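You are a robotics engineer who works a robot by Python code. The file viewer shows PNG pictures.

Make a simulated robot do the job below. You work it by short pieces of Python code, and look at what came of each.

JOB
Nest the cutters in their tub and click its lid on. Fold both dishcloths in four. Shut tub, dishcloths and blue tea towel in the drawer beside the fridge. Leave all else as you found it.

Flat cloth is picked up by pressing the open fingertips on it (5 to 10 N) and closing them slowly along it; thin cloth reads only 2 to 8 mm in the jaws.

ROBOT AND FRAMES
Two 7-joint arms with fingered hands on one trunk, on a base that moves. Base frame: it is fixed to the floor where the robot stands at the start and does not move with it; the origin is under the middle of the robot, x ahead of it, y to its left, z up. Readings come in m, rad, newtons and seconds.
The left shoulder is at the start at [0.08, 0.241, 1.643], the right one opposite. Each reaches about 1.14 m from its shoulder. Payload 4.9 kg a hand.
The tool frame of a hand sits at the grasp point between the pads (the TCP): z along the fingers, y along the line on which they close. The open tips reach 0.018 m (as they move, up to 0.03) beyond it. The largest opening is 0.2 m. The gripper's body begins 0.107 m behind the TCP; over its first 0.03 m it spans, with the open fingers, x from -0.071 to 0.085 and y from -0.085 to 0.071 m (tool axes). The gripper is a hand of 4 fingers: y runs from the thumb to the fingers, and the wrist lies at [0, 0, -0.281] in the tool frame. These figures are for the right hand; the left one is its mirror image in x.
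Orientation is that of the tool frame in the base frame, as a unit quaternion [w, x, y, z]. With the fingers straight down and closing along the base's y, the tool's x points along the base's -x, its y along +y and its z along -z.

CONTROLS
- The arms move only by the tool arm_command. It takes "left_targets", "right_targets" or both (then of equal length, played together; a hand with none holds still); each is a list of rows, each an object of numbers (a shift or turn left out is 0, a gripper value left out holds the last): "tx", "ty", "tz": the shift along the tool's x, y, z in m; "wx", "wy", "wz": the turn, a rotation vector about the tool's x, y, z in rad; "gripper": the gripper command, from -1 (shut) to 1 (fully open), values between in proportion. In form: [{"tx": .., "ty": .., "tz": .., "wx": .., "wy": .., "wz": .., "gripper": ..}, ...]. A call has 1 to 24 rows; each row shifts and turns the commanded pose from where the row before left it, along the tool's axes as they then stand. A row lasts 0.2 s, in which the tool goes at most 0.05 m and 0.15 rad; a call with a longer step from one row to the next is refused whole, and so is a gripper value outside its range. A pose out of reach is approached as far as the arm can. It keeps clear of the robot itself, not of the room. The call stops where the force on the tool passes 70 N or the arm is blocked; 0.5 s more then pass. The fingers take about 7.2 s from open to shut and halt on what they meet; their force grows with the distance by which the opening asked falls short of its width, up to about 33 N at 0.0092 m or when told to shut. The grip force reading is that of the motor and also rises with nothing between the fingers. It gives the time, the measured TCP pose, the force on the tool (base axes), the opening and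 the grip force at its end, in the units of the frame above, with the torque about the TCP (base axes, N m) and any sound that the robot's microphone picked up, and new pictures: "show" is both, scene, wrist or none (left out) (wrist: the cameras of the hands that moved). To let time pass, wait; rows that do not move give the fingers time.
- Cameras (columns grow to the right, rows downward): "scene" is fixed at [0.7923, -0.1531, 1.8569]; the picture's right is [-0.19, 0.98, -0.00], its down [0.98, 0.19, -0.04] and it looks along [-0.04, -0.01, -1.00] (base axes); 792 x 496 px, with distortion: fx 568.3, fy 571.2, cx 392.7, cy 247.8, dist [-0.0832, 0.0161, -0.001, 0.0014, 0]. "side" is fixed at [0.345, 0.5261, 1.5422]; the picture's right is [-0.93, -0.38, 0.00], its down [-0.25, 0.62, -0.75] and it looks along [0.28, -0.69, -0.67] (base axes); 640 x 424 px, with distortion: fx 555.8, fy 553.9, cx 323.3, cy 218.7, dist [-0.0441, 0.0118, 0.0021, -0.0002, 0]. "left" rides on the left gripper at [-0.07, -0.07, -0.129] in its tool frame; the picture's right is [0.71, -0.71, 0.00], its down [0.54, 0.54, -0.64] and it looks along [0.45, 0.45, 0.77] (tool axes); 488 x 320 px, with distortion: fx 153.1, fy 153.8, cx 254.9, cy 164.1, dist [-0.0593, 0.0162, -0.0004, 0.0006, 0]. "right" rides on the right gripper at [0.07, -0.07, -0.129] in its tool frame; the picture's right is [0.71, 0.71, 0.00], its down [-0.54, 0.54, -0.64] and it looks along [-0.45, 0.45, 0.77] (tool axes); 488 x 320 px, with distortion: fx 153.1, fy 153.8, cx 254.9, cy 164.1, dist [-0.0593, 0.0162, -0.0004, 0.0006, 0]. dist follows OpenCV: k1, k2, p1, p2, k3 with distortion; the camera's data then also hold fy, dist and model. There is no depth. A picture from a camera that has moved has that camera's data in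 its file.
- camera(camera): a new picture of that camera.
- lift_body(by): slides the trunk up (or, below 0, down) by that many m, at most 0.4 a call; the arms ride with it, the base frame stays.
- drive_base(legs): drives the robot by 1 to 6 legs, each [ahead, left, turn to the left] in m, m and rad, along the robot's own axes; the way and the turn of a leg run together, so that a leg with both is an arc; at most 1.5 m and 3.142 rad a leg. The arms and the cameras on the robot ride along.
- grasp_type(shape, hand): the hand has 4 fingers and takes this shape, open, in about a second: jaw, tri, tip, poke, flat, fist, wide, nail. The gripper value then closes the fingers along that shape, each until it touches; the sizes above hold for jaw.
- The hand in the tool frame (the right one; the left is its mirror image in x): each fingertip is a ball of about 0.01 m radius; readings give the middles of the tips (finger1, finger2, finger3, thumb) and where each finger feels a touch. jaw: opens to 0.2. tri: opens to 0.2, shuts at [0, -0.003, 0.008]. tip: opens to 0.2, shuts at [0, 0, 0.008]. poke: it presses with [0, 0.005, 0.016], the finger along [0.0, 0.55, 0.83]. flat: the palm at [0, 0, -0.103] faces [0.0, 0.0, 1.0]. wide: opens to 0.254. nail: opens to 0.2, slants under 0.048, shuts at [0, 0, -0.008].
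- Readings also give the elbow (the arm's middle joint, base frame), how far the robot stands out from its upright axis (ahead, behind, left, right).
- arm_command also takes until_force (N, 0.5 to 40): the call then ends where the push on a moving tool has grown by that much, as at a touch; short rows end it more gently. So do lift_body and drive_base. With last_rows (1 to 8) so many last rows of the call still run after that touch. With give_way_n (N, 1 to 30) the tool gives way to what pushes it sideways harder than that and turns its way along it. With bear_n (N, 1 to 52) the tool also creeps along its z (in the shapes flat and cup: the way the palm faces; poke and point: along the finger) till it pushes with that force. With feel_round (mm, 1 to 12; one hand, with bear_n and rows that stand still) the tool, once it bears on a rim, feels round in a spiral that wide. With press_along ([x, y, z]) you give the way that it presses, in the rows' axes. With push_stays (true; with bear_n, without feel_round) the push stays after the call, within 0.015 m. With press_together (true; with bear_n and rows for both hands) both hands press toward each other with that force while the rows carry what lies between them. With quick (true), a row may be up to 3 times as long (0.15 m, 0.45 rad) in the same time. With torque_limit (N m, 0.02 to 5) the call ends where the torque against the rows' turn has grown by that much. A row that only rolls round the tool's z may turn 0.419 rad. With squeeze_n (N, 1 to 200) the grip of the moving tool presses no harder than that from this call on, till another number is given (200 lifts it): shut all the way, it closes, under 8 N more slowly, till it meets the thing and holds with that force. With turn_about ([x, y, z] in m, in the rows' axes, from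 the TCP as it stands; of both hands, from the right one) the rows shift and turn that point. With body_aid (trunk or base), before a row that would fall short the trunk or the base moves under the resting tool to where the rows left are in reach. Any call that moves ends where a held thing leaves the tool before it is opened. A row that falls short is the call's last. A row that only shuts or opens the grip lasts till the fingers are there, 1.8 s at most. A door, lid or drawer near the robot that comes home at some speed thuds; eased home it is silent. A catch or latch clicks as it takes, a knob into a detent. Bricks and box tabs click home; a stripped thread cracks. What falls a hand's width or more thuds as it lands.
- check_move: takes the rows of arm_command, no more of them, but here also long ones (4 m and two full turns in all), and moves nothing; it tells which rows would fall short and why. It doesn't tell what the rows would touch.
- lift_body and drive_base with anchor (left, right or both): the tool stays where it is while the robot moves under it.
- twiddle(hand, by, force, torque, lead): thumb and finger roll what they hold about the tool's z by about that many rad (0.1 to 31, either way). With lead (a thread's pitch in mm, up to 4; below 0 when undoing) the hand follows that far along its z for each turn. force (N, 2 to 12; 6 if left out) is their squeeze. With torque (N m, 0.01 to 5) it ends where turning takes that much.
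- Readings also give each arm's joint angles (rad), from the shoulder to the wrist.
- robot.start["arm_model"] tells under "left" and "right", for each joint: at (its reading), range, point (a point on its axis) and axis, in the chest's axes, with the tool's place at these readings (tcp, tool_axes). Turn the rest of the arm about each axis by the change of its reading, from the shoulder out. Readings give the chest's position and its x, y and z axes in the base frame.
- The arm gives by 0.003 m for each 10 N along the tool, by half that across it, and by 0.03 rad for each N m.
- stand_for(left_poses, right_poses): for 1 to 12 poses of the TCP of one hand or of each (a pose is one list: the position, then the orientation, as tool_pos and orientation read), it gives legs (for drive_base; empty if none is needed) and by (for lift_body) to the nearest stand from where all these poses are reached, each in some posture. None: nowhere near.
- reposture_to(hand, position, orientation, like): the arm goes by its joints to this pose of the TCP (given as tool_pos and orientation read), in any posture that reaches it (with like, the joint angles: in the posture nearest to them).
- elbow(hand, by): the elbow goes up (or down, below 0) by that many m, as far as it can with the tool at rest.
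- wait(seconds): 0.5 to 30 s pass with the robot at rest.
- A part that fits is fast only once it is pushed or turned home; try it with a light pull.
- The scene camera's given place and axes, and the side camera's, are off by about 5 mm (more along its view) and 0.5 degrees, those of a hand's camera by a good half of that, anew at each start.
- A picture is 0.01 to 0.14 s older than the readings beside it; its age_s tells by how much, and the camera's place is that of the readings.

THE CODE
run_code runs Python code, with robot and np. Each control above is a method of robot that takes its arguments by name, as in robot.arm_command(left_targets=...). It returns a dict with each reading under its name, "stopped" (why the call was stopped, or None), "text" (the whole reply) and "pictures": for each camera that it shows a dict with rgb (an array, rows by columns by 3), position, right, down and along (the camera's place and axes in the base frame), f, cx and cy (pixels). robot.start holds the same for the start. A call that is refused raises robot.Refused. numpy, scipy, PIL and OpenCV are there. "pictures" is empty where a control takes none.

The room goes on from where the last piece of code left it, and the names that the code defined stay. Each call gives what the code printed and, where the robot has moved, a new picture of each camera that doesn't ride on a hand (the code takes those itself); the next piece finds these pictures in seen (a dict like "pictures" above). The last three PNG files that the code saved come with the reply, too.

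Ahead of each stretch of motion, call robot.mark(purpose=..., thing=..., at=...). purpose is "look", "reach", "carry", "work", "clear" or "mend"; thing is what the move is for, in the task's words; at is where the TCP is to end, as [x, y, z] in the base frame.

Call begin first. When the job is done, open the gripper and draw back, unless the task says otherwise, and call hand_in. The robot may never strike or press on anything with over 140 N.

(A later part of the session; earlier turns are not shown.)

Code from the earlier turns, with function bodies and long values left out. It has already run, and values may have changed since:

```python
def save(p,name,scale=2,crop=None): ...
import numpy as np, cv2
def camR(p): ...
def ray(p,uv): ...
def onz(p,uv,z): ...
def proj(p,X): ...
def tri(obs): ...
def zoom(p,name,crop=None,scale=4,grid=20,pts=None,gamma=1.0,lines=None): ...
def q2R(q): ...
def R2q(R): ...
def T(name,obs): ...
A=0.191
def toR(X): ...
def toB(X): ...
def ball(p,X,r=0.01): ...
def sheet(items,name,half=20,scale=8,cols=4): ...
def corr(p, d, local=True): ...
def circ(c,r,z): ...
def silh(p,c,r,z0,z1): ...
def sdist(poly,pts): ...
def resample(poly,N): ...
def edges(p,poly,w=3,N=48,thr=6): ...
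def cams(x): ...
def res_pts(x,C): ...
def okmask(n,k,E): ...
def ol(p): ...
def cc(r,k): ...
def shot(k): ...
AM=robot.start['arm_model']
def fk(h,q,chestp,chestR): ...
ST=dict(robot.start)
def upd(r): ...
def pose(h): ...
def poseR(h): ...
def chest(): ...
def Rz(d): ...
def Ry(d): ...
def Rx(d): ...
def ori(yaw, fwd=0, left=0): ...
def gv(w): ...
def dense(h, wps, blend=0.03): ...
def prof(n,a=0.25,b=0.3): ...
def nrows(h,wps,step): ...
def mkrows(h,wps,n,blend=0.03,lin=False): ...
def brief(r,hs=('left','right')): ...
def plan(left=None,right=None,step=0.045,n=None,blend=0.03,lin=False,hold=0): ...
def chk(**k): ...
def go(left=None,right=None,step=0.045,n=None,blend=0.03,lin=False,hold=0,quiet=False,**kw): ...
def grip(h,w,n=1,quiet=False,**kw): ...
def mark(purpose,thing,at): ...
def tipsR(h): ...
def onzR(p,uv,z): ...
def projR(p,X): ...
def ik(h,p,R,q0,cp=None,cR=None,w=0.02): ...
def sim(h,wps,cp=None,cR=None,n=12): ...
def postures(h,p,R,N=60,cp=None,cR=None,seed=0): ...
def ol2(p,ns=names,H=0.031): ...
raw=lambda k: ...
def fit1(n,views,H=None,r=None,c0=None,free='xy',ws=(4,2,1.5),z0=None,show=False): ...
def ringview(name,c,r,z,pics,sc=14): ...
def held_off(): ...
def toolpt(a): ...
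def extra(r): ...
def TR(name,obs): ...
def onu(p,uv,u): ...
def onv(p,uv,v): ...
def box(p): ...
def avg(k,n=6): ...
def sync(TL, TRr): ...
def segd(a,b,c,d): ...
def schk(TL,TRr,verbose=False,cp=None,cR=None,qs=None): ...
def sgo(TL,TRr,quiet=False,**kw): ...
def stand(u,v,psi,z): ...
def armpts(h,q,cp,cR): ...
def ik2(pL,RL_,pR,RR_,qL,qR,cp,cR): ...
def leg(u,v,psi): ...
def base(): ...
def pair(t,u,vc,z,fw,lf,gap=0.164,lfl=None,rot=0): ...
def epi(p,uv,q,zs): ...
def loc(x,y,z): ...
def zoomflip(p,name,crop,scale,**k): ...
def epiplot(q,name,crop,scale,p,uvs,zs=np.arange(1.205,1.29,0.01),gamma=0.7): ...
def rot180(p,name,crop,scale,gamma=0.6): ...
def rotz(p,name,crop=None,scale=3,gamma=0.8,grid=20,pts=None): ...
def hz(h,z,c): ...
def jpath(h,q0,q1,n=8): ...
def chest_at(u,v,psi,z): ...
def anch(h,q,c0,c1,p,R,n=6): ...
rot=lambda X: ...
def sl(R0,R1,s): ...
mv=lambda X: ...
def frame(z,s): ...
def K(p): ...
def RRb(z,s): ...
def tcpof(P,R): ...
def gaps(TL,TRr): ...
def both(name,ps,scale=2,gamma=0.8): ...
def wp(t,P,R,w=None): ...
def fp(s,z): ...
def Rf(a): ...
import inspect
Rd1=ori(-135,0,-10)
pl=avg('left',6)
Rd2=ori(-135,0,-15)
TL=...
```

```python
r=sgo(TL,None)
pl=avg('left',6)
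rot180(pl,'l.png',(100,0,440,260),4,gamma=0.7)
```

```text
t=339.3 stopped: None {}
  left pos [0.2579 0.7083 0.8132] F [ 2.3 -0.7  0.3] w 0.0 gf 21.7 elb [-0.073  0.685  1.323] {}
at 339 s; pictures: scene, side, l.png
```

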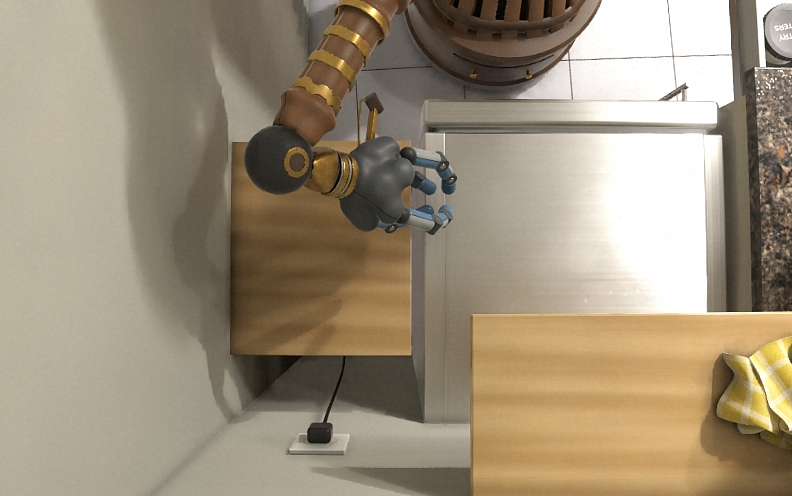

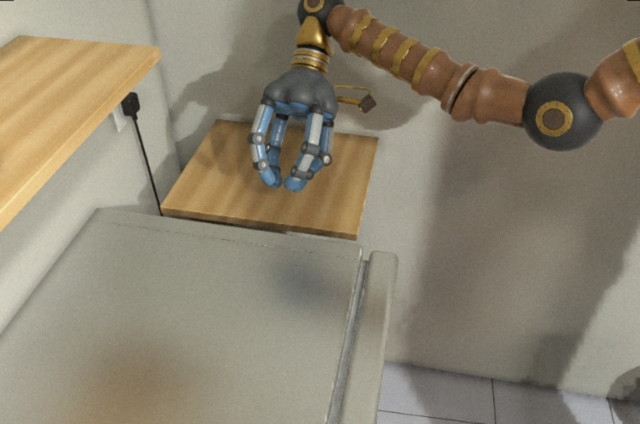

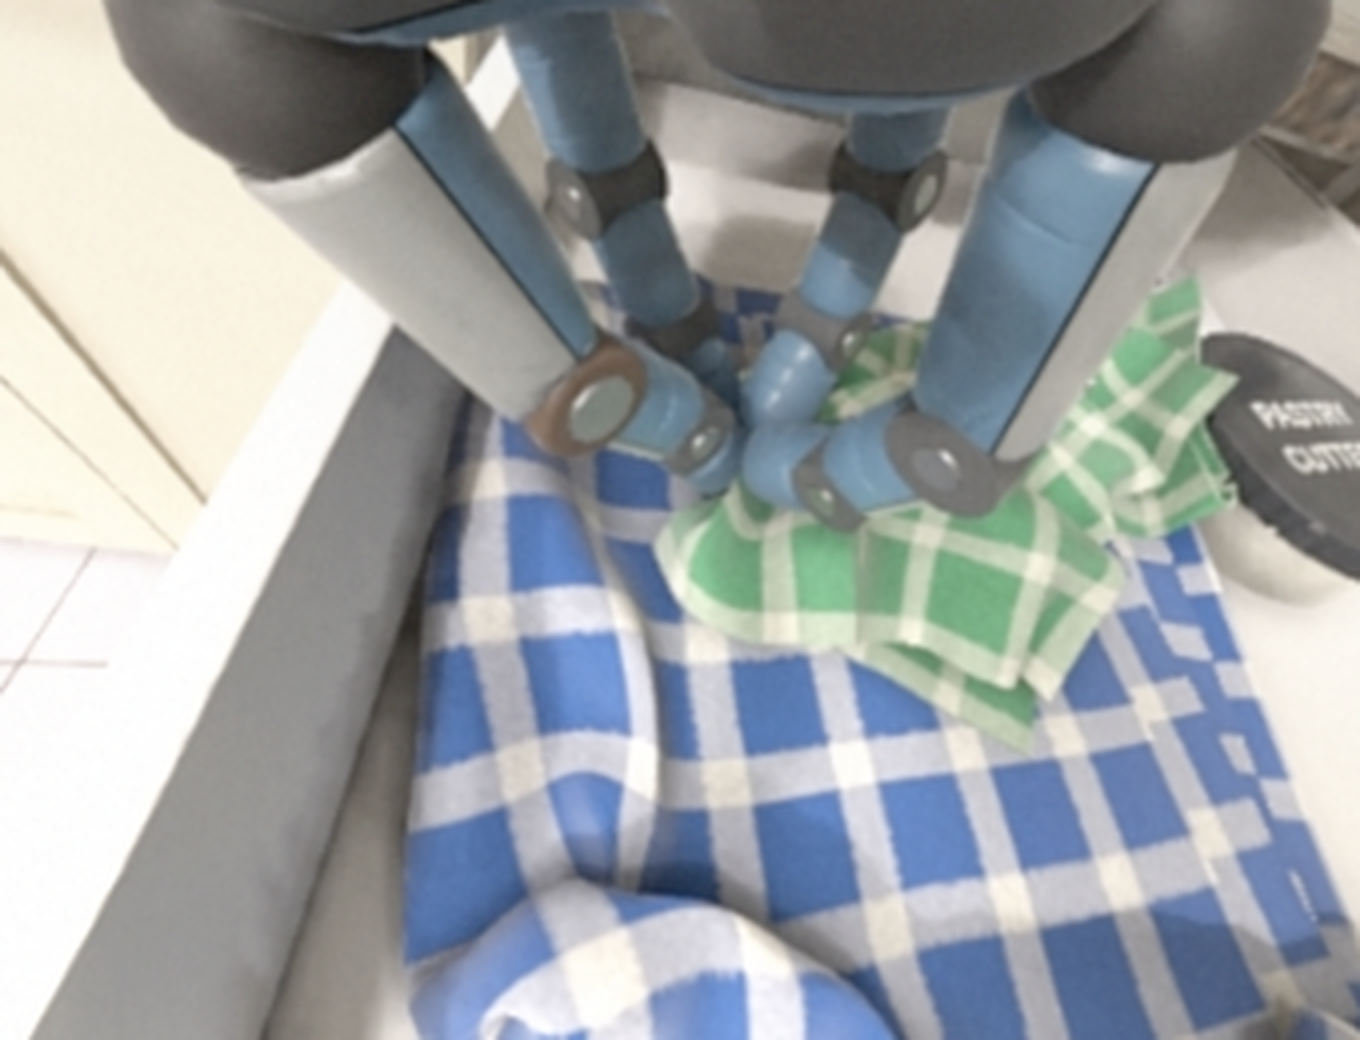

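```python
mark('clear','green dishcloth',[0.28,0.60,0.95])
r=robot.arm_command(left_targets=[dict(gripper=gv(0.03))]); upd(r); brief(r,('left',))
TL=[(3,np.array([0.258,0.714,0.85]),ori(-135,0,-14),0.036),
    (6,np.array([0.268,0.68,0.915]),ori(-135,0,-10),0.045),
    (10,np.array([0.285,0.61,0.95]),ori(-135,0,-6),0.05)]
print(schk(TL,None,False))
r=sgo(TL,None)
pl=avg('left',8)
rot180(pl,'l.png',(130,20,390,220),5,gamma=0.8)
```

```text
t=340.5 stopped: None {}
  left pos [0.2579 0.7084 0.8131] F [ 2.2 -0.5  0.3] w 0.03 gf 0.1 elb [-0.073  0.685  1.323] {}
left 10 max step 0.029 0.027
['every row is in reach']
None
t=342.8 stopped: None {}
  left pos [0.2854 0.6103 0.9508] F [ 0.2 -1.  -0.3] w 0.049 gf 0.1 elb [-0.076  0.711  1.434] {}
at 343 s; pictures: scene, side, l.png
```

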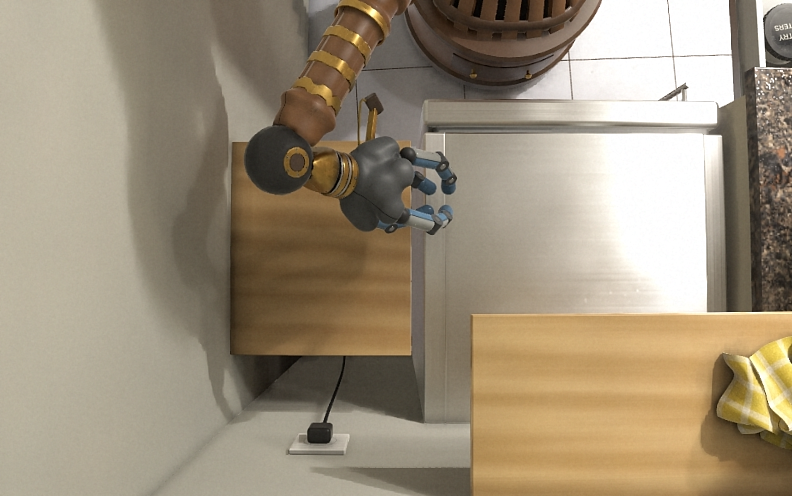

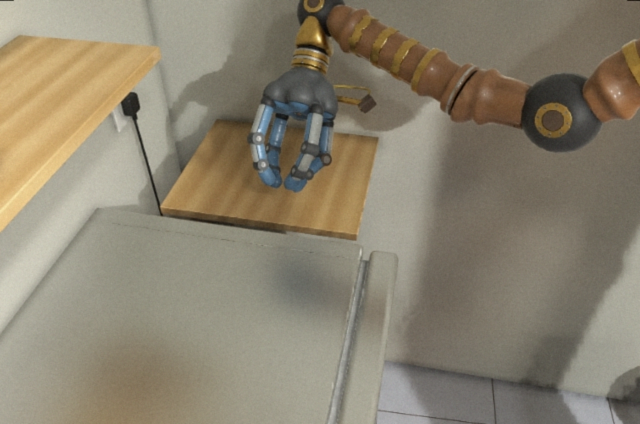

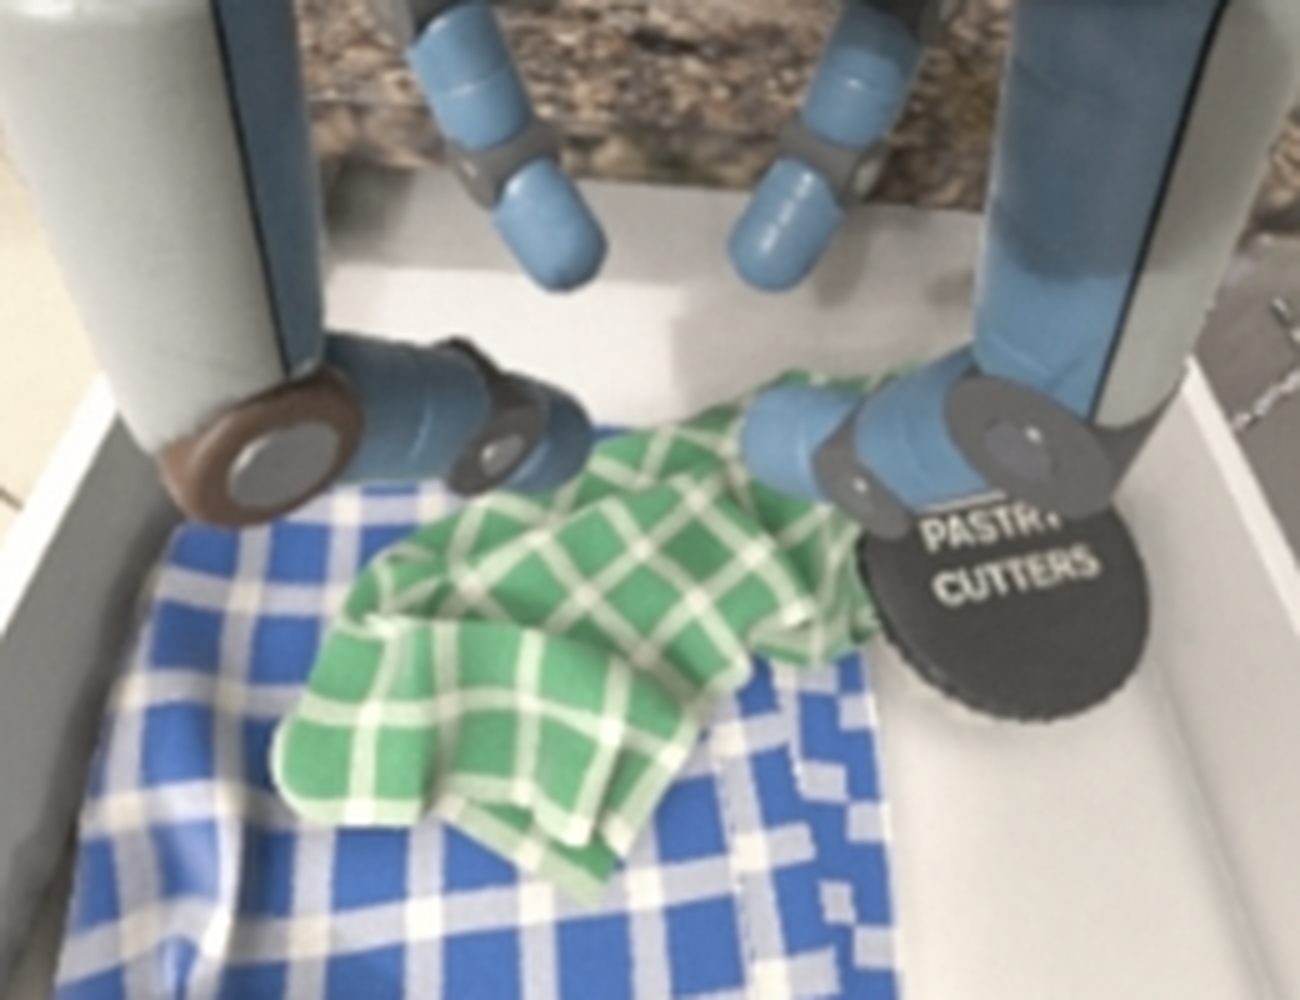

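```python
import cv2
from PIL import Image, ImageDraw
def ortho(p,name,u0,u1,v0,v1,z,res=0.0003,gamma=0.8,step=0.02):
    us=np.arange(u1,u0,-res); vs=np.arange(v1,v0,-res)
    U,V=np.meshgrid(us,vs,indexing='ij')
    X=np.stack([U.ravel(),V.ravel(),np.full(U.size,z)],1)
    c,s=np.cos(A),np.sin(A)
    XB=np.stack([c*X[:,0]-s*X[:,1],s*X[:,0]+c*X[:,1],X[:,2]],1)
    d=XB-np.array(p['position'])
    x=d@np.array(p['right']); y=d@np.array(p['down']); w=d@np.array(p['along'])
    x=x/w; y=y/w
    k1,k2,p1,p2,k3=p['dist']; r2=x*x+y*y
    f=1+k1*r2+k2*r2**2+k3*r2**3
    xd=x*f+2*p1*x*y+p2*(r2+2*x*x); yd=y*f+p1*(r2+2*y*y)+2*p2*x*y
    mx=(p['f']*xd+p['cx']).reshape(U.shape).astype(np.float32); my=(p.get('fy',p['f'])*yd+p['cy']).reshape(U.shape).astype(np.float32)
    im=cv2.remap(np.asarray(p['rgb']).astype(np.float32),mx,my,cv2.INTER_CUBIC)
    im=(np.clip(im/255,0,1)**gamma*255).astype(np.uint8)
    I=Image.fromarray(im); D=ImageDraw.Draw(I)
    for u in np.arange(np.ceil(u0/step)*step,u1,step):
        D.text((2,(u1-u)/res-5),'%.2f'%u,fill=(255,0,255))
        for v in np.arange(np.ceil(v0/step)*step,v1,step):
            a,b=(v1-v)/res,(u1-u)/res
            D.line([a-3,b,a+3,b],fill=(255,0,255)); D.line([a,b-3,a,b+3],fill=(255,0,255))
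    for v in np.arange(np.ceil(v0/step)*step,v1,step):
        D.text(((v1-v)/res-10,2),'%.2f'%v,fill=(255,0,255))
    I.save(name)
print(toB([1,0,0]),[k for k in pl.keys()])
pl_g1=pl
ortho(pl,'o.png',0.13,0.42,0.46,0.78,0.79)
```

```text
[0.9818 0.1898 0.    ] ['position', 'right', 'down', 'along', 'f', 'cx', 'cy', 'fy', 'dist', 'model', 'age_s', 'rgb']
at 343 s; pictures: o.png
```

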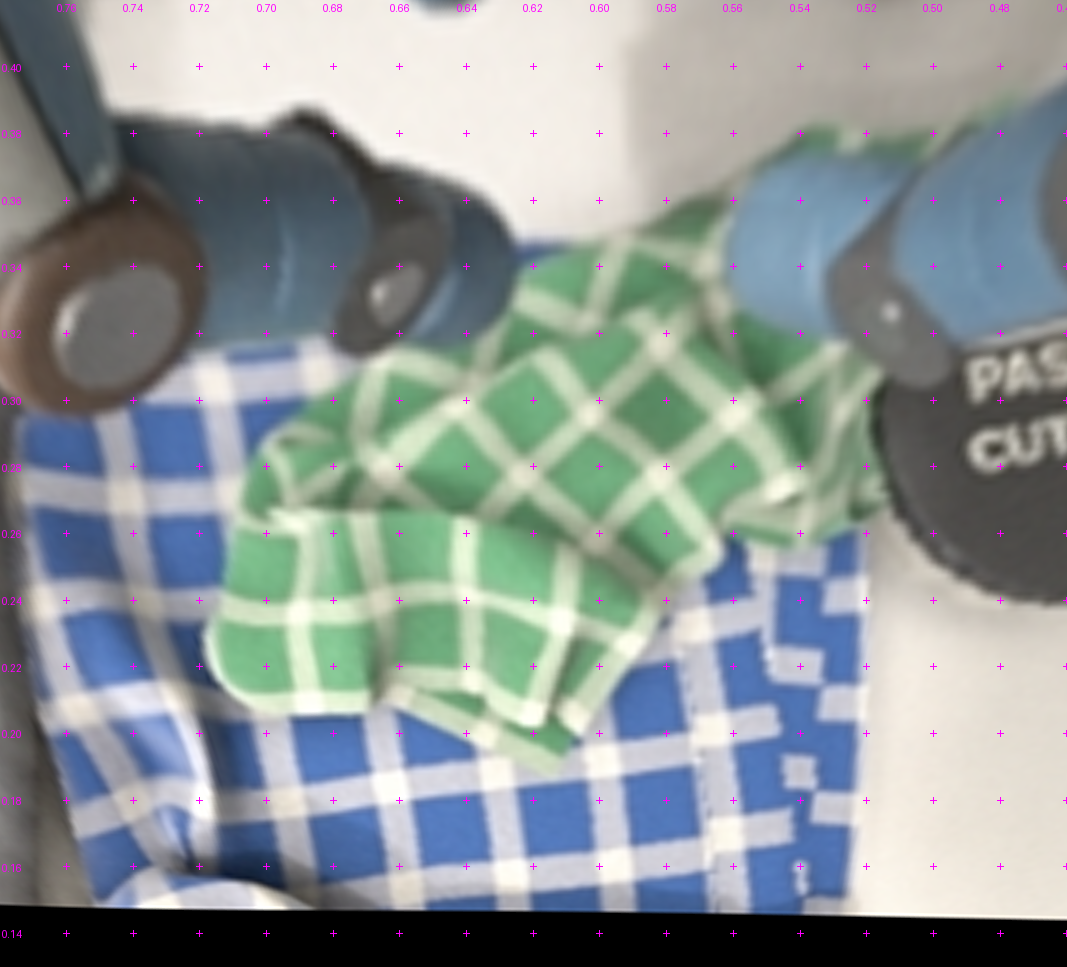

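```python
mark('mend','green dishcloth',[0.228,0.705,0.81])
TL=[(4,np.array([0.255,0.665,0.915]),ori(-135,0,-8),0.04),
    (8,np.array([0.232,0.703,0.865]),ori(-135,0,-10),0.034)]
schk(TL,None,False)
r=sgo(TL,None)
pl_g2=avg('left',8)
zoom(pl_g1,'a.png',(200,30,360,160),7,grid=10,gamma=0.9)
zoom(pl_g2,'b.png',(150,30,330,170),7,grid=10,gamma=0.9)
ortho(pl_g2,'o.png',0.13,0.36,0.54,0.79,0.79,res=0.00025)
```

```text
left 8 max step 0.024 0.011
['every row is in reach']
t=344.9 stopped: None {}
  left pos [0.2319 0.7035 0.8652] F [-0.1 -0.3 -0.4] w 0.0333 gf 0.0 elb [-0.109  0.699  1.379] {}
at 345 s; pictures: scene, side, a.png, b.png, o.png
```

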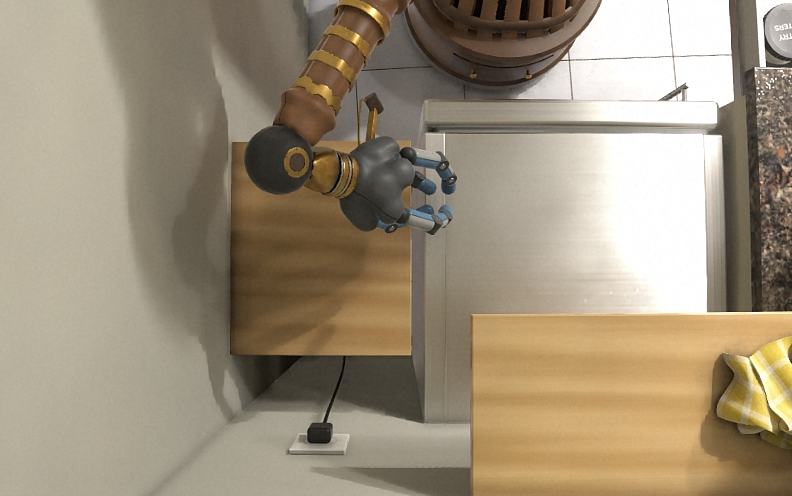

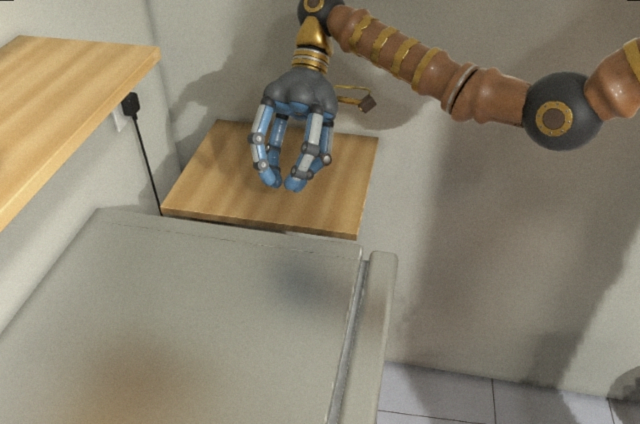

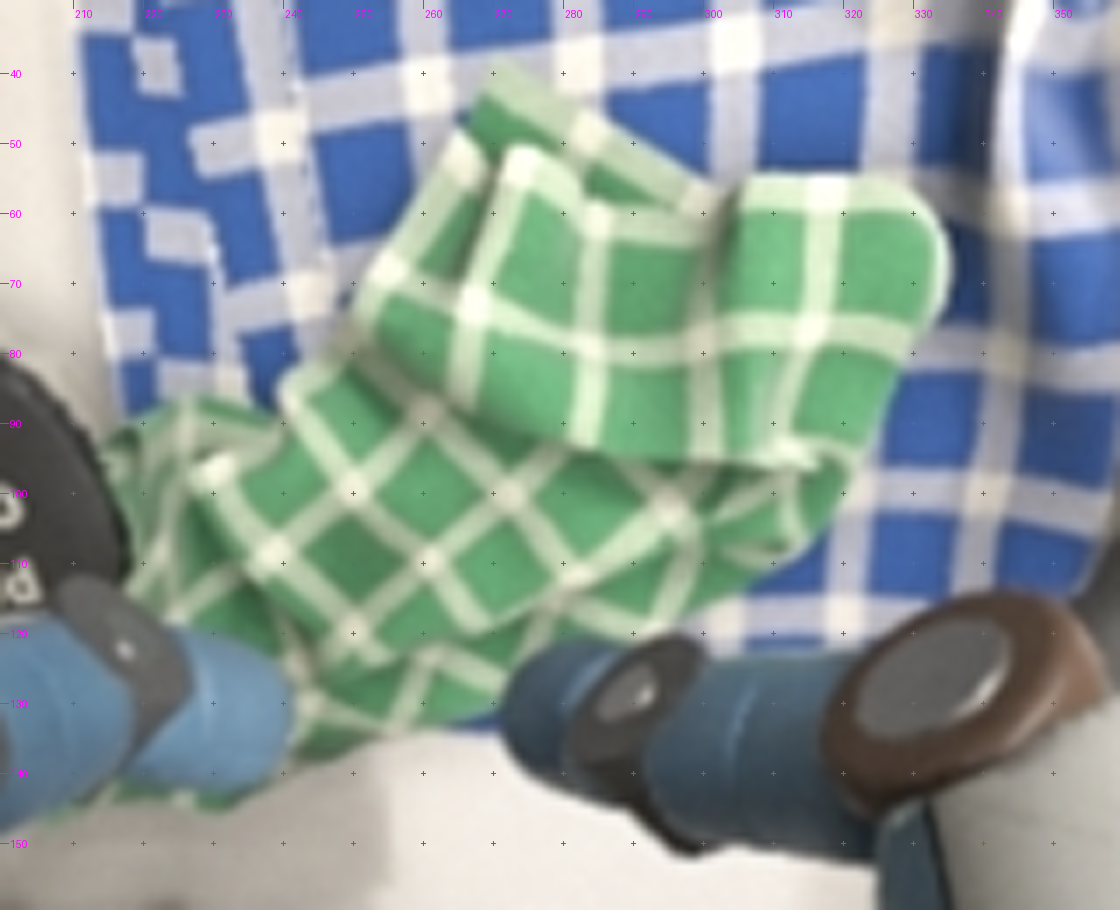

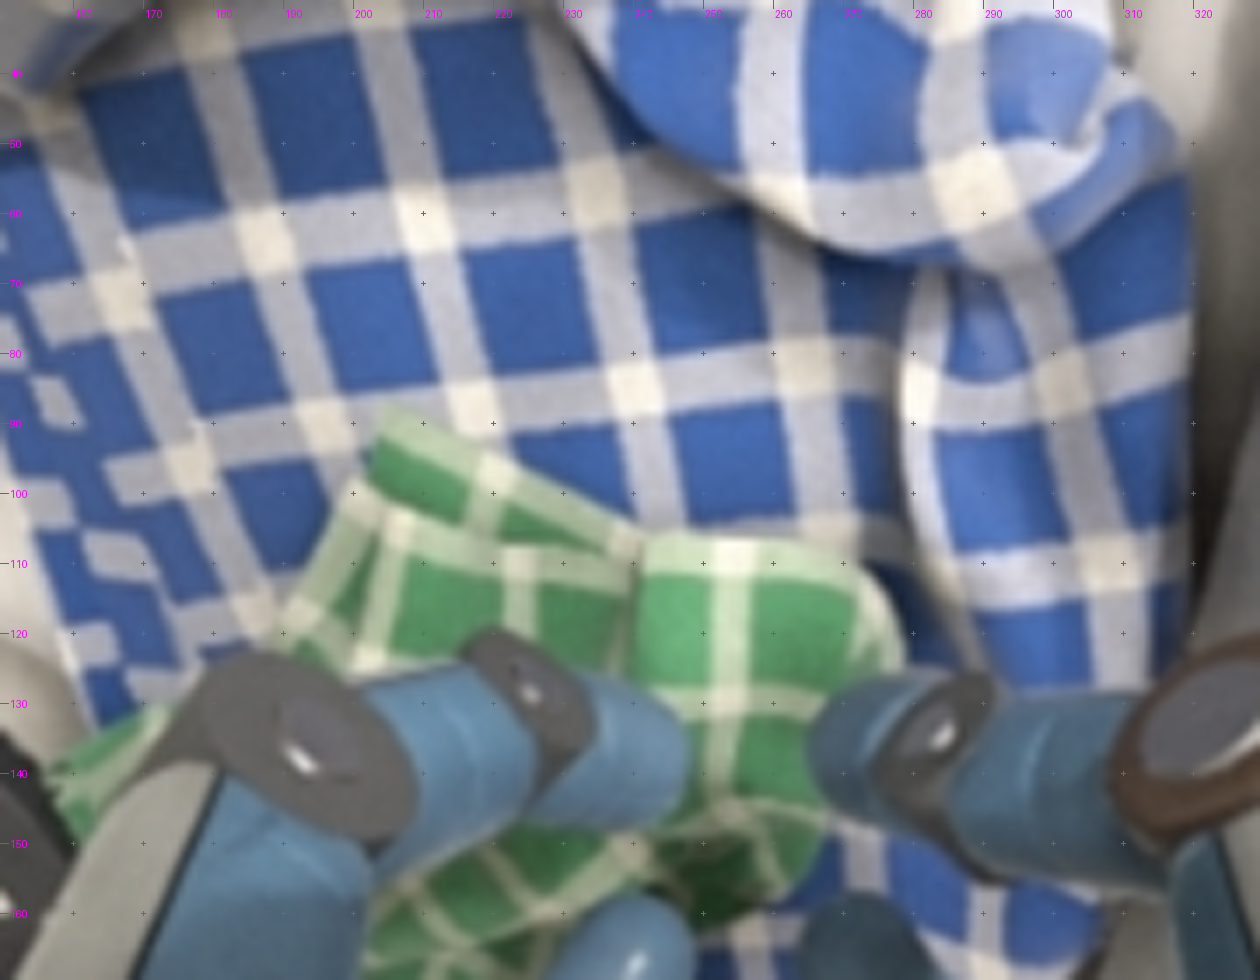

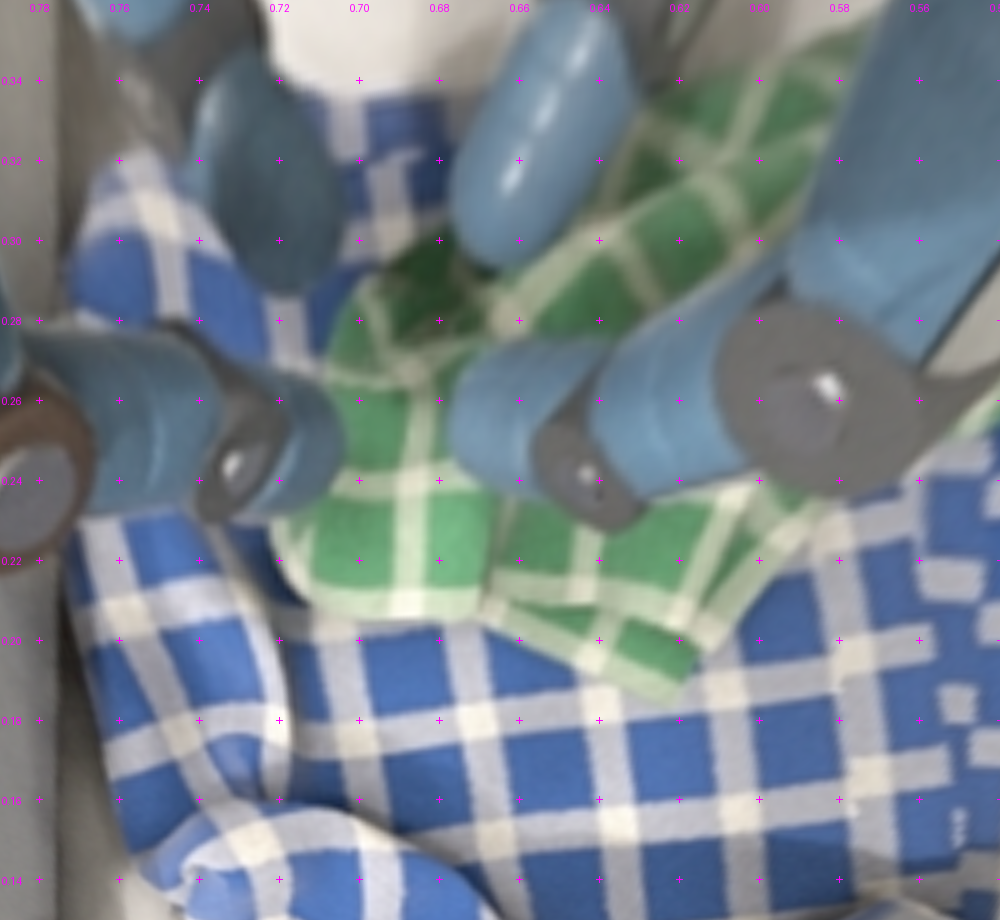

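```python
TR('s4 edge',[(pl_g1,(317.5,56.5)),(pl_g2,(254,108.5))])
TR('s4 row1',[(pl_g1,(316,76.5)),(pl_g2,(253.5,130))])
TR('s4 row2',[(pl_g1,(310.5,93)),(pl_g2,(252.5,145))])
TR('s2 edge',[(pl_g1,(285,60.5)),(pl_g2,(223.5,110))])
TR('s1 edge',[(pl_g1,(274,53)),(pl_g2,(206,105))])
TR('SS',[(pl_g1,(265.5,51)),(pl_g2,(200.5,100))])
TR('SP',[(pl_g1,(270,38)),(pl_g2,(205,87))])
TR('b1',[(pl_g1,(283,49)),(pl_g2,(220,97))])
TR('towel',[(pl_g1,(304.5,36)),(pl_g2,(240,86))])
TR('towel2',[(pl_g1,(282,38.5)),(pl_g2,(217,88))])
TR('towel3',[(pl_g1,(326.5,34)),(pl_g2,(264,82))])
TR('towel ridge',[(pl_g1,(343.5,34)),(pl_g2,(281,86))])
TR('loop left',[(pl_g1,(334.5,67)),(pl_g2,(278,122))])
print(tipsR('left'))
```

```text
s4 edge [0.2088 0.6875 0.7884] [array([0. , 0.1]), array([-0.1, -0.1])]
s4 row1 [0.2342 0.6888 0.8011] [array([0.1, 0.1]), array([-0.1, -0.1])]
s4 row2 [0.2599 0.6864 0.7992] [array([0.2, 0.3]), array([-0.2, -0.3])]
s2 edge [0.2167 0.6394 0.7784] [array([0.1, 0.3]), array([-0.2, -0.3])]
s1 edge [0.2056 0.6206 0.7929] [array([0. , 0.1]), array([-0.1, -0.1])]
SS [0.2037 0.6066 0.7796] [array([-0.1, -0.1]), array([0.1, 0.1])]
SP [0.1874 0.6127 0.7705] [array([0.1, 0.2]), array([-0.1, -0.2])]
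b1 [0.2009 0.6343 0.7716] [array([-0.1, -0.2]), array([0.1, 0.2])]
towel [0.1844 0.6654 0.7726] [array([0.1, 0.3]), array([-0.2, -0.3])]
towel2 [0.1879 0.6315 0.7721] [array([0.1, 0.3]), array([-0.2, -0.3])]
towel3 [0.1804 0.6981 0.7679] [array([-0.1, -0.5]), array([0.2, 0.5])]
towel ridge [0.1811 0.7205 0.7783] [array([0.1, 0.4]), array([-0.2, -0.5])]
loop left [0.2238 0.7195 0.7877] [array([1. , 1.6]), array([-1.2, -1.7])]
[[0.2135 0.6841 0.8608]
 [0.2503 0.6841 0.8608]
 [0.2504 0.7204 0.8543]
 [0.2125 0.7212 0.8541]]
at 345 s; pictures: none, as the robot has not moved
```

```python
Rm=ori(-135,0,-4)
P=np.array([0.231,0.707,0.7915])
TL=[wp(3,P+[0,0.001,0.028],ori(-135,0,-6),0.034),wp(7,P,Rm,0.034)]
schk(TL,None,False)
r=sgo(TL,None)
print(tipsR('left'))
r=robot.arm_command(left_targets=[dict(gripper=-1)],squeeze_n=22); upd(r); brief(r,('left',))
TL=[wp(5,P+[0.004,-0.004,0.05],ori(-135,0,-6),None)]
r=sgo(TL,None)
pl=avg('left',8)
rot180(pl,'l.png',(100,0,420,240),4,gamma=0.8)
```

```text
left 7 max step 0.015 0.03
['every row is in reach']
t=346.5 stopped: None {}
  left pos [0.2309 0.7074 0.803 ] F [ 1.7 -0.2 -1.4] w 0.0333 gf 0.1 elb [-0.094  0.692  1.348] {}
[[0.2127 0.6885 0.7965]
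 [0.2501 0.6882 0.7966]
 [0.2495 0.7255 0.7941]
 [0.2116 0.7261 0.7936]]
t=348.5 stopped: None {}
  left pos [0.2311 0.7074 0.8039] F [ 1.8 -0.5  0.7] w 0.0 gf 21.8 elb [-0.094  0.692  1.348] {}
t=349.9 stopped: None {}
  left pos [0.2352 0.704  0.8512] F [ 0.9 -1.2 -1.5] w 0.0 gf 22.1 elb [-0.101  0.7    1.379] {}
at 350 s; pictures: scene, side, l.png
```

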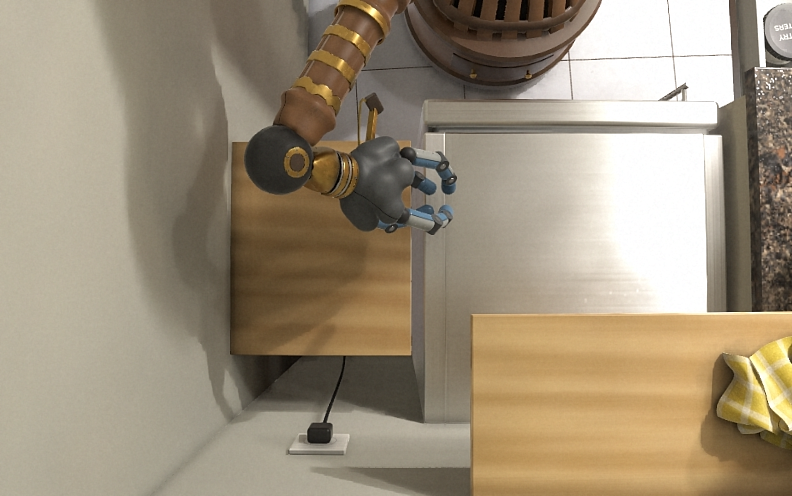

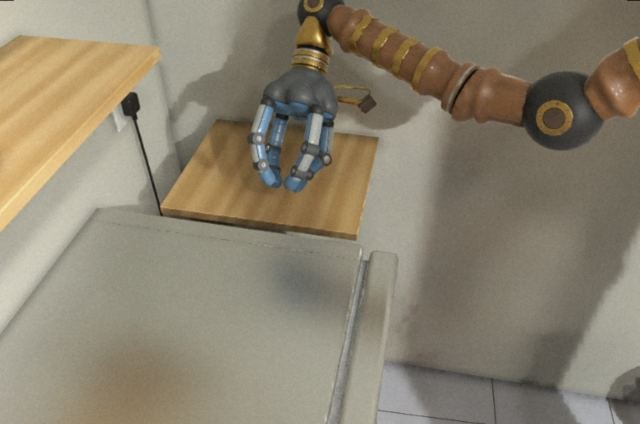

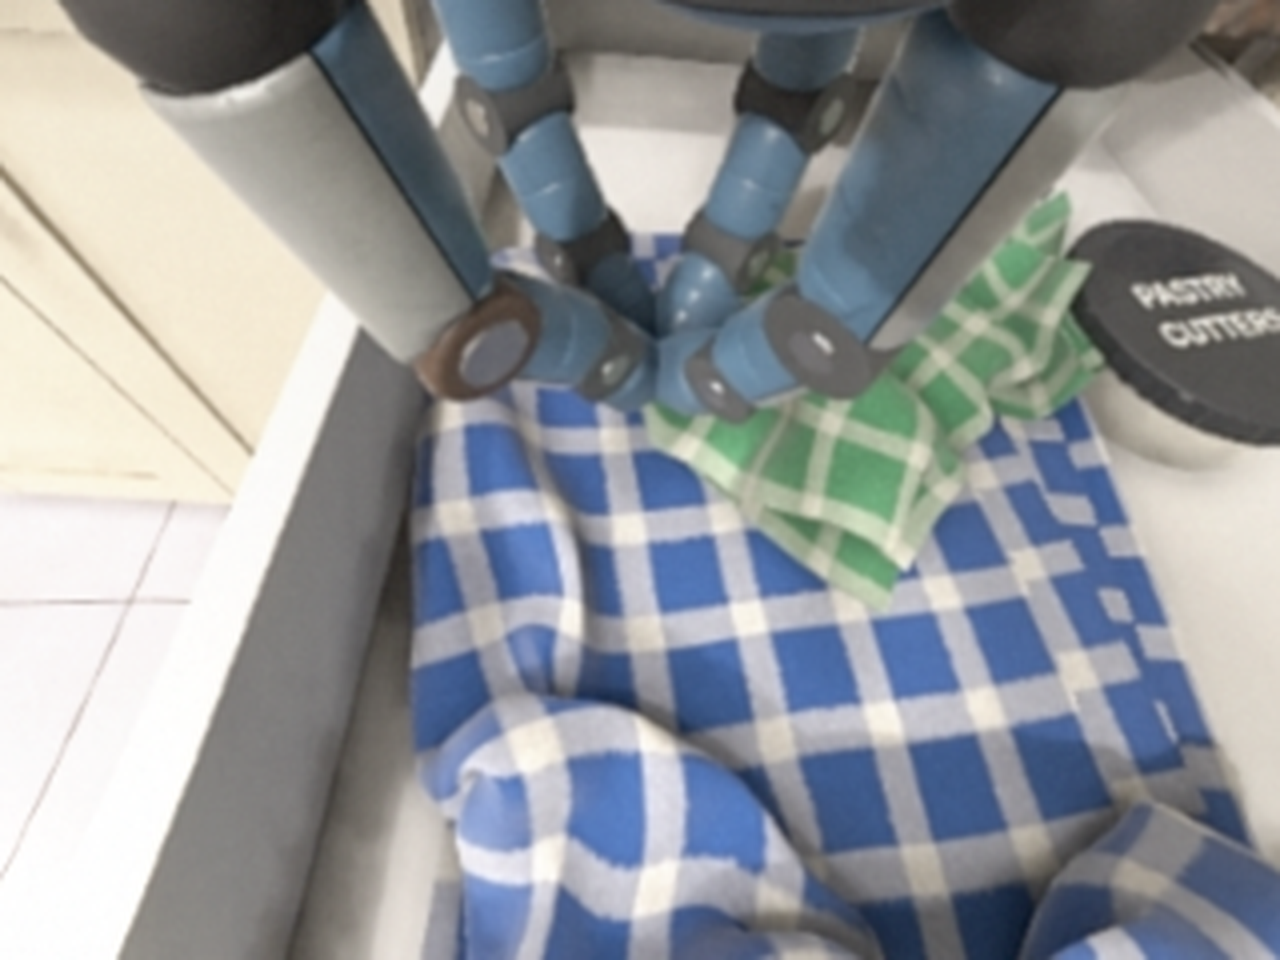

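```python
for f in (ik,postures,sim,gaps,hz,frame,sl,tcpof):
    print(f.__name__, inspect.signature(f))
print(ST['stands out'],ST['chest position'],ST['chest axes'],ST['robot x, y, heading'],ST['trunk travel left (down, up)'])
print(AM['left'].keys() if isinstance(AM['left'],dict) else AM['left'])
print(AM['left'])
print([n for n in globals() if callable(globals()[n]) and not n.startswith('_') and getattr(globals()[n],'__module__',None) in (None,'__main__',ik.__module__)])
```

```text
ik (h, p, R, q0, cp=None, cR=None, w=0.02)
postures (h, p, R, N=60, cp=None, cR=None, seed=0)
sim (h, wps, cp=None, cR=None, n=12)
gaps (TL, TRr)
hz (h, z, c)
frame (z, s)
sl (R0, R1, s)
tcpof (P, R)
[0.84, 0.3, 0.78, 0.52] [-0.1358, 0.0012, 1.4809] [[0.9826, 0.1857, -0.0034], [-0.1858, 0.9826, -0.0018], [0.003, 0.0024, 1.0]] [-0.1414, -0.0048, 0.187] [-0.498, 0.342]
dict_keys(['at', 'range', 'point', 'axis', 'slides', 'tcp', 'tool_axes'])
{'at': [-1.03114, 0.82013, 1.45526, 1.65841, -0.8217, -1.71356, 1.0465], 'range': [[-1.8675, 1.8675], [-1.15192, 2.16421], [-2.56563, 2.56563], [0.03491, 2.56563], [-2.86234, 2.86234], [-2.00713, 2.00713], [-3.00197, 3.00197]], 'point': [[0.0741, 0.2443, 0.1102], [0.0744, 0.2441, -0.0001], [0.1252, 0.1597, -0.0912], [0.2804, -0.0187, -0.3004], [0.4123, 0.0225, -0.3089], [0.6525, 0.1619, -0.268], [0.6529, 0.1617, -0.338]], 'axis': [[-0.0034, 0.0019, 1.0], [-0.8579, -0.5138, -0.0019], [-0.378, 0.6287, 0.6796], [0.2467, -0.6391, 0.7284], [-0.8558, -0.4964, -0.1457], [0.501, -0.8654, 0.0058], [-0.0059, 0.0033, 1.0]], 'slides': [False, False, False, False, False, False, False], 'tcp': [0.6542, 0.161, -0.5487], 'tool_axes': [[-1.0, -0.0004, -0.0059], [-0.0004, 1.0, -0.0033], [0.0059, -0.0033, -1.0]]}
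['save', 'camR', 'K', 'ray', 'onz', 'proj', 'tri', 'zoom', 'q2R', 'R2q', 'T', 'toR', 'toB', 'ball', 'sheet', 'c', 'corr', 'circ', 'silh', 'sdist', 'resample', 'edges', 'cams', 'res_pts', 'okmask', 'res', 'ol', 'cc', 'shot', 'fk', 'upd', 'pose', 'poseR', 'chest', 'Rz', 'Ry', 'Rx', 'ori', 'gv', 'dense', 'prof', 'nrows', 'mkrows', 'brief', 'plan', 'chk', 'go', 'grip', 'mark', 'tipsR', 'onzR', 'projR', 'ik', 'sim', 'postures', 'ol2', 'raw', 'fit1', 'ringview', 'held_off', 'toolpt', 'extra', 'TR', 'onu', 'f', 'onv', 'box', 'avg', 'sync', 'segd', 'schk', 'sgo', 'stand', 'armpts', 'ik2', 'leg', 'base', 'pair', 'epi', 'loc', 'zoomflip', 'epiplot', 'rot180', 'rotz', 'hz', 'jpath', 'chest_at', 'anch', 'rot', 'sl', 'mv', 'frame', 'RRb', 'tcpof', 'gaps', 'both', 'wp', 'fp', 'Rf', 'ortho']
at 350 s; pictures: none, as the robot has not moved
```

```python
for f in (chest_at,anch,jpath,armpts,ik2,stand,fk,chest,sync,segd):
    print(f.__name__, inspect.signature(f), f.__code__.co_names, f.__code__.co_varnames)
print(chest())
try: print(chest_at(-0.14,0.022,0,1.48))
except Exception as e: print(e)
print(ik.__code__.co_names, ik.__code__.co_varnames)
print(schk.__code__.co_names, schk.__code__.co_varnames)
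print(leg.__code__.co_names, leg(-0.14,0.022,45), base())
```

```text
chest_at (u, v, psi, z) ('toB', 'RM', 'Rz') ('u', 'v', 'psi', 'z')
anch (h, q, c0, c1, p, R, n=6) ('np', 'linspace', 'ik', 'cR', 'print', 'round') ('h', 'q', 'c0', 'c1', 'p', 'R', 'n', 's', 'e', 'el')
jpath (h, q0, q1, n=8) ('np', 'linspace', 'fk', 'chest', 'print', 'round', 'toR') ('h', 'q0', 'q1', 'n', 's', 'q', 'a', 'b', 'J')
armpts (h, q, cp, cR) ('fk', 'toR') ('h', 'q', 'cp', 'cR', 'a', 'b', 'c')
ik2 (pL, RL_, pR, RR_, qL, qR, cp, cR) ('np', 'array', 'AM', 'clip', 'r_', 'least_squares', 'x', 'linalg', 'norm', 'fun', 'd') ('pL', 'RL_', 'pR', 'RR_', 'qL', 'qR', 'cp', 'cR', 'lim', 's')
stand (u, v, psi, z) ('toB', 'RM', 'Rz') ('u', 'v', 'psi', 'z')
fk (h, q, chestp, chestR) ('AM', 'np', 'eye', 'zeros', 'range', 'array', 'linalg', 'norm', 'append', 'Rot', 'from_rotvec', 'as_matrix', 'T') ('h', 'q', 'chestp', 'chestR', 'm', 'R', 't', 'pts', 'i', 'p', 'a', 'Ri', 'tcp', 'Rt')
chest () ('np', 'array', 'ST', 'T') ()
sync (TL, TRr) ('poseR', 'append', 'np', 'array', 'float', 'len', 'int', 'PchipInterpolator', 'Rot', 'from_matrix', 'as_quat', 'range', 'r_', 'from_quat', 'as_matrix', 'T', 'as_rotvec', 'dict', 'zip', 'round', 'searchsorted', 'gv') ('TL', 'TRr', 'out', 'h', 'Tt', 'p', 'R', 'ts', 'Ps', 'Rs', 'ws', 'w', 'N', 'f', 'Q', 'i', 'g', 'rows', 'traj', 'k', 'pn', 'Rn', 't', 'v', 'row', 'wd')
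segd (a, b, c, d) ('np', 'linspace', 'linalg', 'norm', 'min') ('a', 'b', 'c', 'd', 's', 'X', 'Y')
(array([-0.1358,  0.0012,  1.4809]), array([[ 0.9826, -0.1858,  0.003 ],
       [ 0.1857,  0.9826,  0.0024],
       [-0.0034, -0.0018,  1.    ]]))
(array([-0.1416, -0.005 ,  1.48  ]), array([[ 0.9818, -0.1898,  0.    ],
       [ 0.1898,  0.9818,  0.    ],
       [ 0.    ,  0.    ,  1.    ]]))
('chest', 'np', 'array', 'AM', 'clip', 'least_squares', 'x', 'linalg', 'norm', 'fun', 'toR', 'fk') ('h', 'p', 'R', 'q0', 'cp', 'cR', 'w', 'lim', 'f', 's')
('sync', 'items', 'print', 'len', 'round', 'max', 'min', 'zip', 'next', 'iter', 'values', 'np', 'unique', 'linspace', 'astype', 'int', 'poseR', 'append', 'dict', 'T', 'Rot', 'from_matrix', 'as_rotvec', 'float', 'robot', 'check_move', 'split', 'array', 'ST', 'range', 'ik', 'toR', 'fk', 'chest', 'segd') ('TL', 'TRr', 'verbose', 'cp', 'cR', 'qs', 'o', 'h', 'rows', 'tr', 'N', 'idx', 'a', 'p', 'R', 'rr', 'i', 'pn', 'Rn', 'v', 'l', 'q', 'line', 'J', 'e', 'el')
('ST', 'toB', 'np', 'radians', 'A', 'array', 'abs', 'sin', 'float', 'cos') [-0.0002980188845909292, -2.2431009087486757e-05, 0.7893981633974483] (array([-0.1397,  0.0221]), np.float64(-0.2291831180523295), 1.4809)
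at 350 s; pictures: none, as the robot has not moved
```

```python
def track(h,q,poses,cp,cR,n=6,pr=True):
    out=[]; prev=None
    for (p,R) in poses:
        if prev is None: seq=[(p,R)]
        else: seq=[(prev[0]+(p-prev[0])*s, sl(prev[1],R,s)) for s in np.linspace(0,1,n+1)[1:]]
        em=0
        for pp,RR in seq:
            o=ik(h,pp,RR,q,cp,cR); q=o[0]; em=max(em,o[1])
        if pr: print('  ',h,np.round(p,2),np.round(q,2),'err %.3f'%em,'el',np.round(o[2],2) if len(o)>2 else '')
        out.append(q); prev=(p,R)
    return out
o=ik('left',*poseR('left'),np.array(ST['left_joint angles'])); print(o)
RLf=ori(-135,5,-12); RRf=ori(-45,5,14)
for (u,v,psi,z) in [(-0.14,0.022,40,1.48),(-0.14,0.022,55,1.48),(-0.2,0.1,45,1.48)]:
    print(u,v,psi,z)
    cp,cR=chest_at(u,v,psi,z)
    qL=np.array([0.6,0.9,-1.2,1.6,1.1,-1.6,0.1]); qR=np.array(ST['right_joint angles'])
    track('left',qL,[(np.array([0.25,0.62,1.18]),ori(-135,5,-25)),(np.array([0.36,0.705,1.09]),RLf),(np.array([0.145,0.705,0.895]),RLf),(np.array([0.30,0.705,0.81]),RLf)],cp,cR)
    track('right',qR,[(np.array([0.25,0.35,1.03]),ori(-45,0,75)),(np.array([0.22,0.57,1.04]),ori(-45,0,85)),(np.array([0.36,0.583,1.09]),RRf),(np.array([0.145,0.583,0.895]),RRf),(np.array([0.30,0.583,0.81]),RRf)],cp,cR)
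```

```text
(array([ 1.7431,  1.3952, -2.2088,  1.6357,  1.4269, -0.9596, -0.814 ]), np.float64(3.2865513770894193e-06), array([-0.0977,  0.7058,  1.3763]))
-0.14 0.022 40 1.48
   left [0.25 0.62 1.18] [ 0.74  1.07 -1.07  1.55  1.48 -1.94 -0.76] err 0.000 el [-0.15  0.65  1.28]
   left [0.36 0.7  1.09] [ 0.51  1.17 -1.16  1.1   1.25 -1.69 -1.  ] err 0.000 el [-0.06  0.63  1.32]
   left [0.14 0.7  0.9 ] [ 1.05  0.83 -1.43  1.46  1.04 -1.6  -1.14] err 0.000 el [-0.26  0.59  1.18]
   left [0.3  0.7  0.81] [ 0.5   0.91 -1.28  0.8   1.14 -1.32 -1.26] err 0.000 el [-0.07  0.58  1.22]
   right [0.25 0.35 1.03] [ 0.16 -0.45 -0.19  2.21  1.02 -0.99 -0.35] err 0.000 el [-0.07 -0.19  1.06]
   right [0.22 0.57 1.04] [ 0.07 -0.07 -0.55  1.81  0.96 -0.47 -0.19] err 0.000 el [ 0.06 -0.09  1.03]
   right [0.36 0.58 1.09] [-0.12  0.76 -0.55  1.48  0.37 -1.86  0.65] err 0.000 el [0.28 0.15 1.18]
   right [0.14 0.58 0.9 ] [-0.33  0.5  -0.69  1.43  0.2  -1.59  0.92] err 0.000 el [0.17 0.11 1.1 ]
   right [0.3  0.58 0.81] [-0.19  0.55 -0.64  1.13  0.26 -1.33  0.67] err 0.000 el [0.22 0.11 1.12]
-0.14 0.022 55 1.48
   left [0.25 0.62 1.18] [ 0.35  1.16 -1.07  1.29  1.48 -1.88 -0.87] err 0.000 el [-0.15  0.62  1.32]
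   left [0.36 0.7  1.09] [ 0.04  1.29 -1.15  0.66  1.29 -1.6  -1.19] err 0.000 el [-0.03  0.57  1.37]
   left [0.14 0.7  0.9 ] [ 0.59  0.91 -1.36  1.23  1.11 -1.52 -1.18] err 0.000 el [-0.25  0.58  1.21]
   left [0.3  0.7  0.81] [-0.11  1.06 -1.15  0.19  1.29 -1.19 -1.54] err 0.136 el [-0.01  0.5   1.28]
   right [0.25 0.35 1.03] [ 0.42 -0.59 -0.09  2.3   1.12 -1.03 -0.45] err 0.000 el [-0.09 -0.16  1.09]
   right [0.22 0.57 1.04] [ 0.4  -0.25 -0.54  1.94  1.   -0.56 -0.33] err 0.000 el [ 0.02 -0.07  1.04]
   right [0.36 0.58 1.09] [ 0.24  0.65 -0.63  1.71  0.38 -1.96  0.7 ] err 0.000 el [0.3  0.16 1.15]
   right [0.14 0.58 0.9 ] [ 0.04  0.37 -0.8   1.63  0.15 -1.66  0.95] err 0.000 el [0.19 0.12 1.08]
   right [0.3  0.58 0.81] [ 0.21  0.39 -0.74  1.38  0.2  -1.42  0.68] err 0.000 el [0.23 0.1  1.08]
-0.2 0.1 45 1.48
   left [0.25 0.62 1.18] [ 0.48  1.1  -1.08  1.49  1.47 -1.85 -0.65] err 0.000 el [-0.16  0.7   1.29]
   left [0.36 0.7  1.09] [ 0.24  1.21 -1.17  0.98  1.26 -1.63 -0.92] err 0.000 el [-0.07  0.67  1.34]
   left [0.14 0.7  0.9 ] [ 0.79  0.84 -1.44  1.46  1.05 -1.55 -0.97] err 0.000 el [-0.28  0.66  1.19]
   left [0.3  0.7  0.81] [ 0.2   0.95 -1.26  0.67  1.19 -1.26 -1.18] err 0.000 el [-0.08  0.61  1.23]
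   right [0.25 0.35 1.03] [ 0.35 -0.47  0.03  2.23  1.23 -1.23 -0.47] err 0.000 el [-0.13 -0.09  1.06]
   right [0.22 0.57 1.04] [ 0.25 -0.22 -0.38  1.94  1.16 -0.73 -0.43] err 0.000 el [-0.04 -0.03  1.04]
   right [0.36 0.58 1.09] [ 0.11  0.62 -0.49  1.71  0.34 -1.97  0.51] err 0.000 el [0.23 0.18 1.14]
   right [0.14 0.58 0.9 ] [-0.05  0.27 -0.67  1.72  0.1  -1.68  0.73] err 0.000 el [0.11 0.11 1.06]
   right [0.3  0.58 0.81] [ 0.09  0.35 -0.59  1.4   0.18 -1.43  0.48] err 0.000 el [0.15 0.12 1.07]
at 350 s; pictures: none, as the robot has not moved
```

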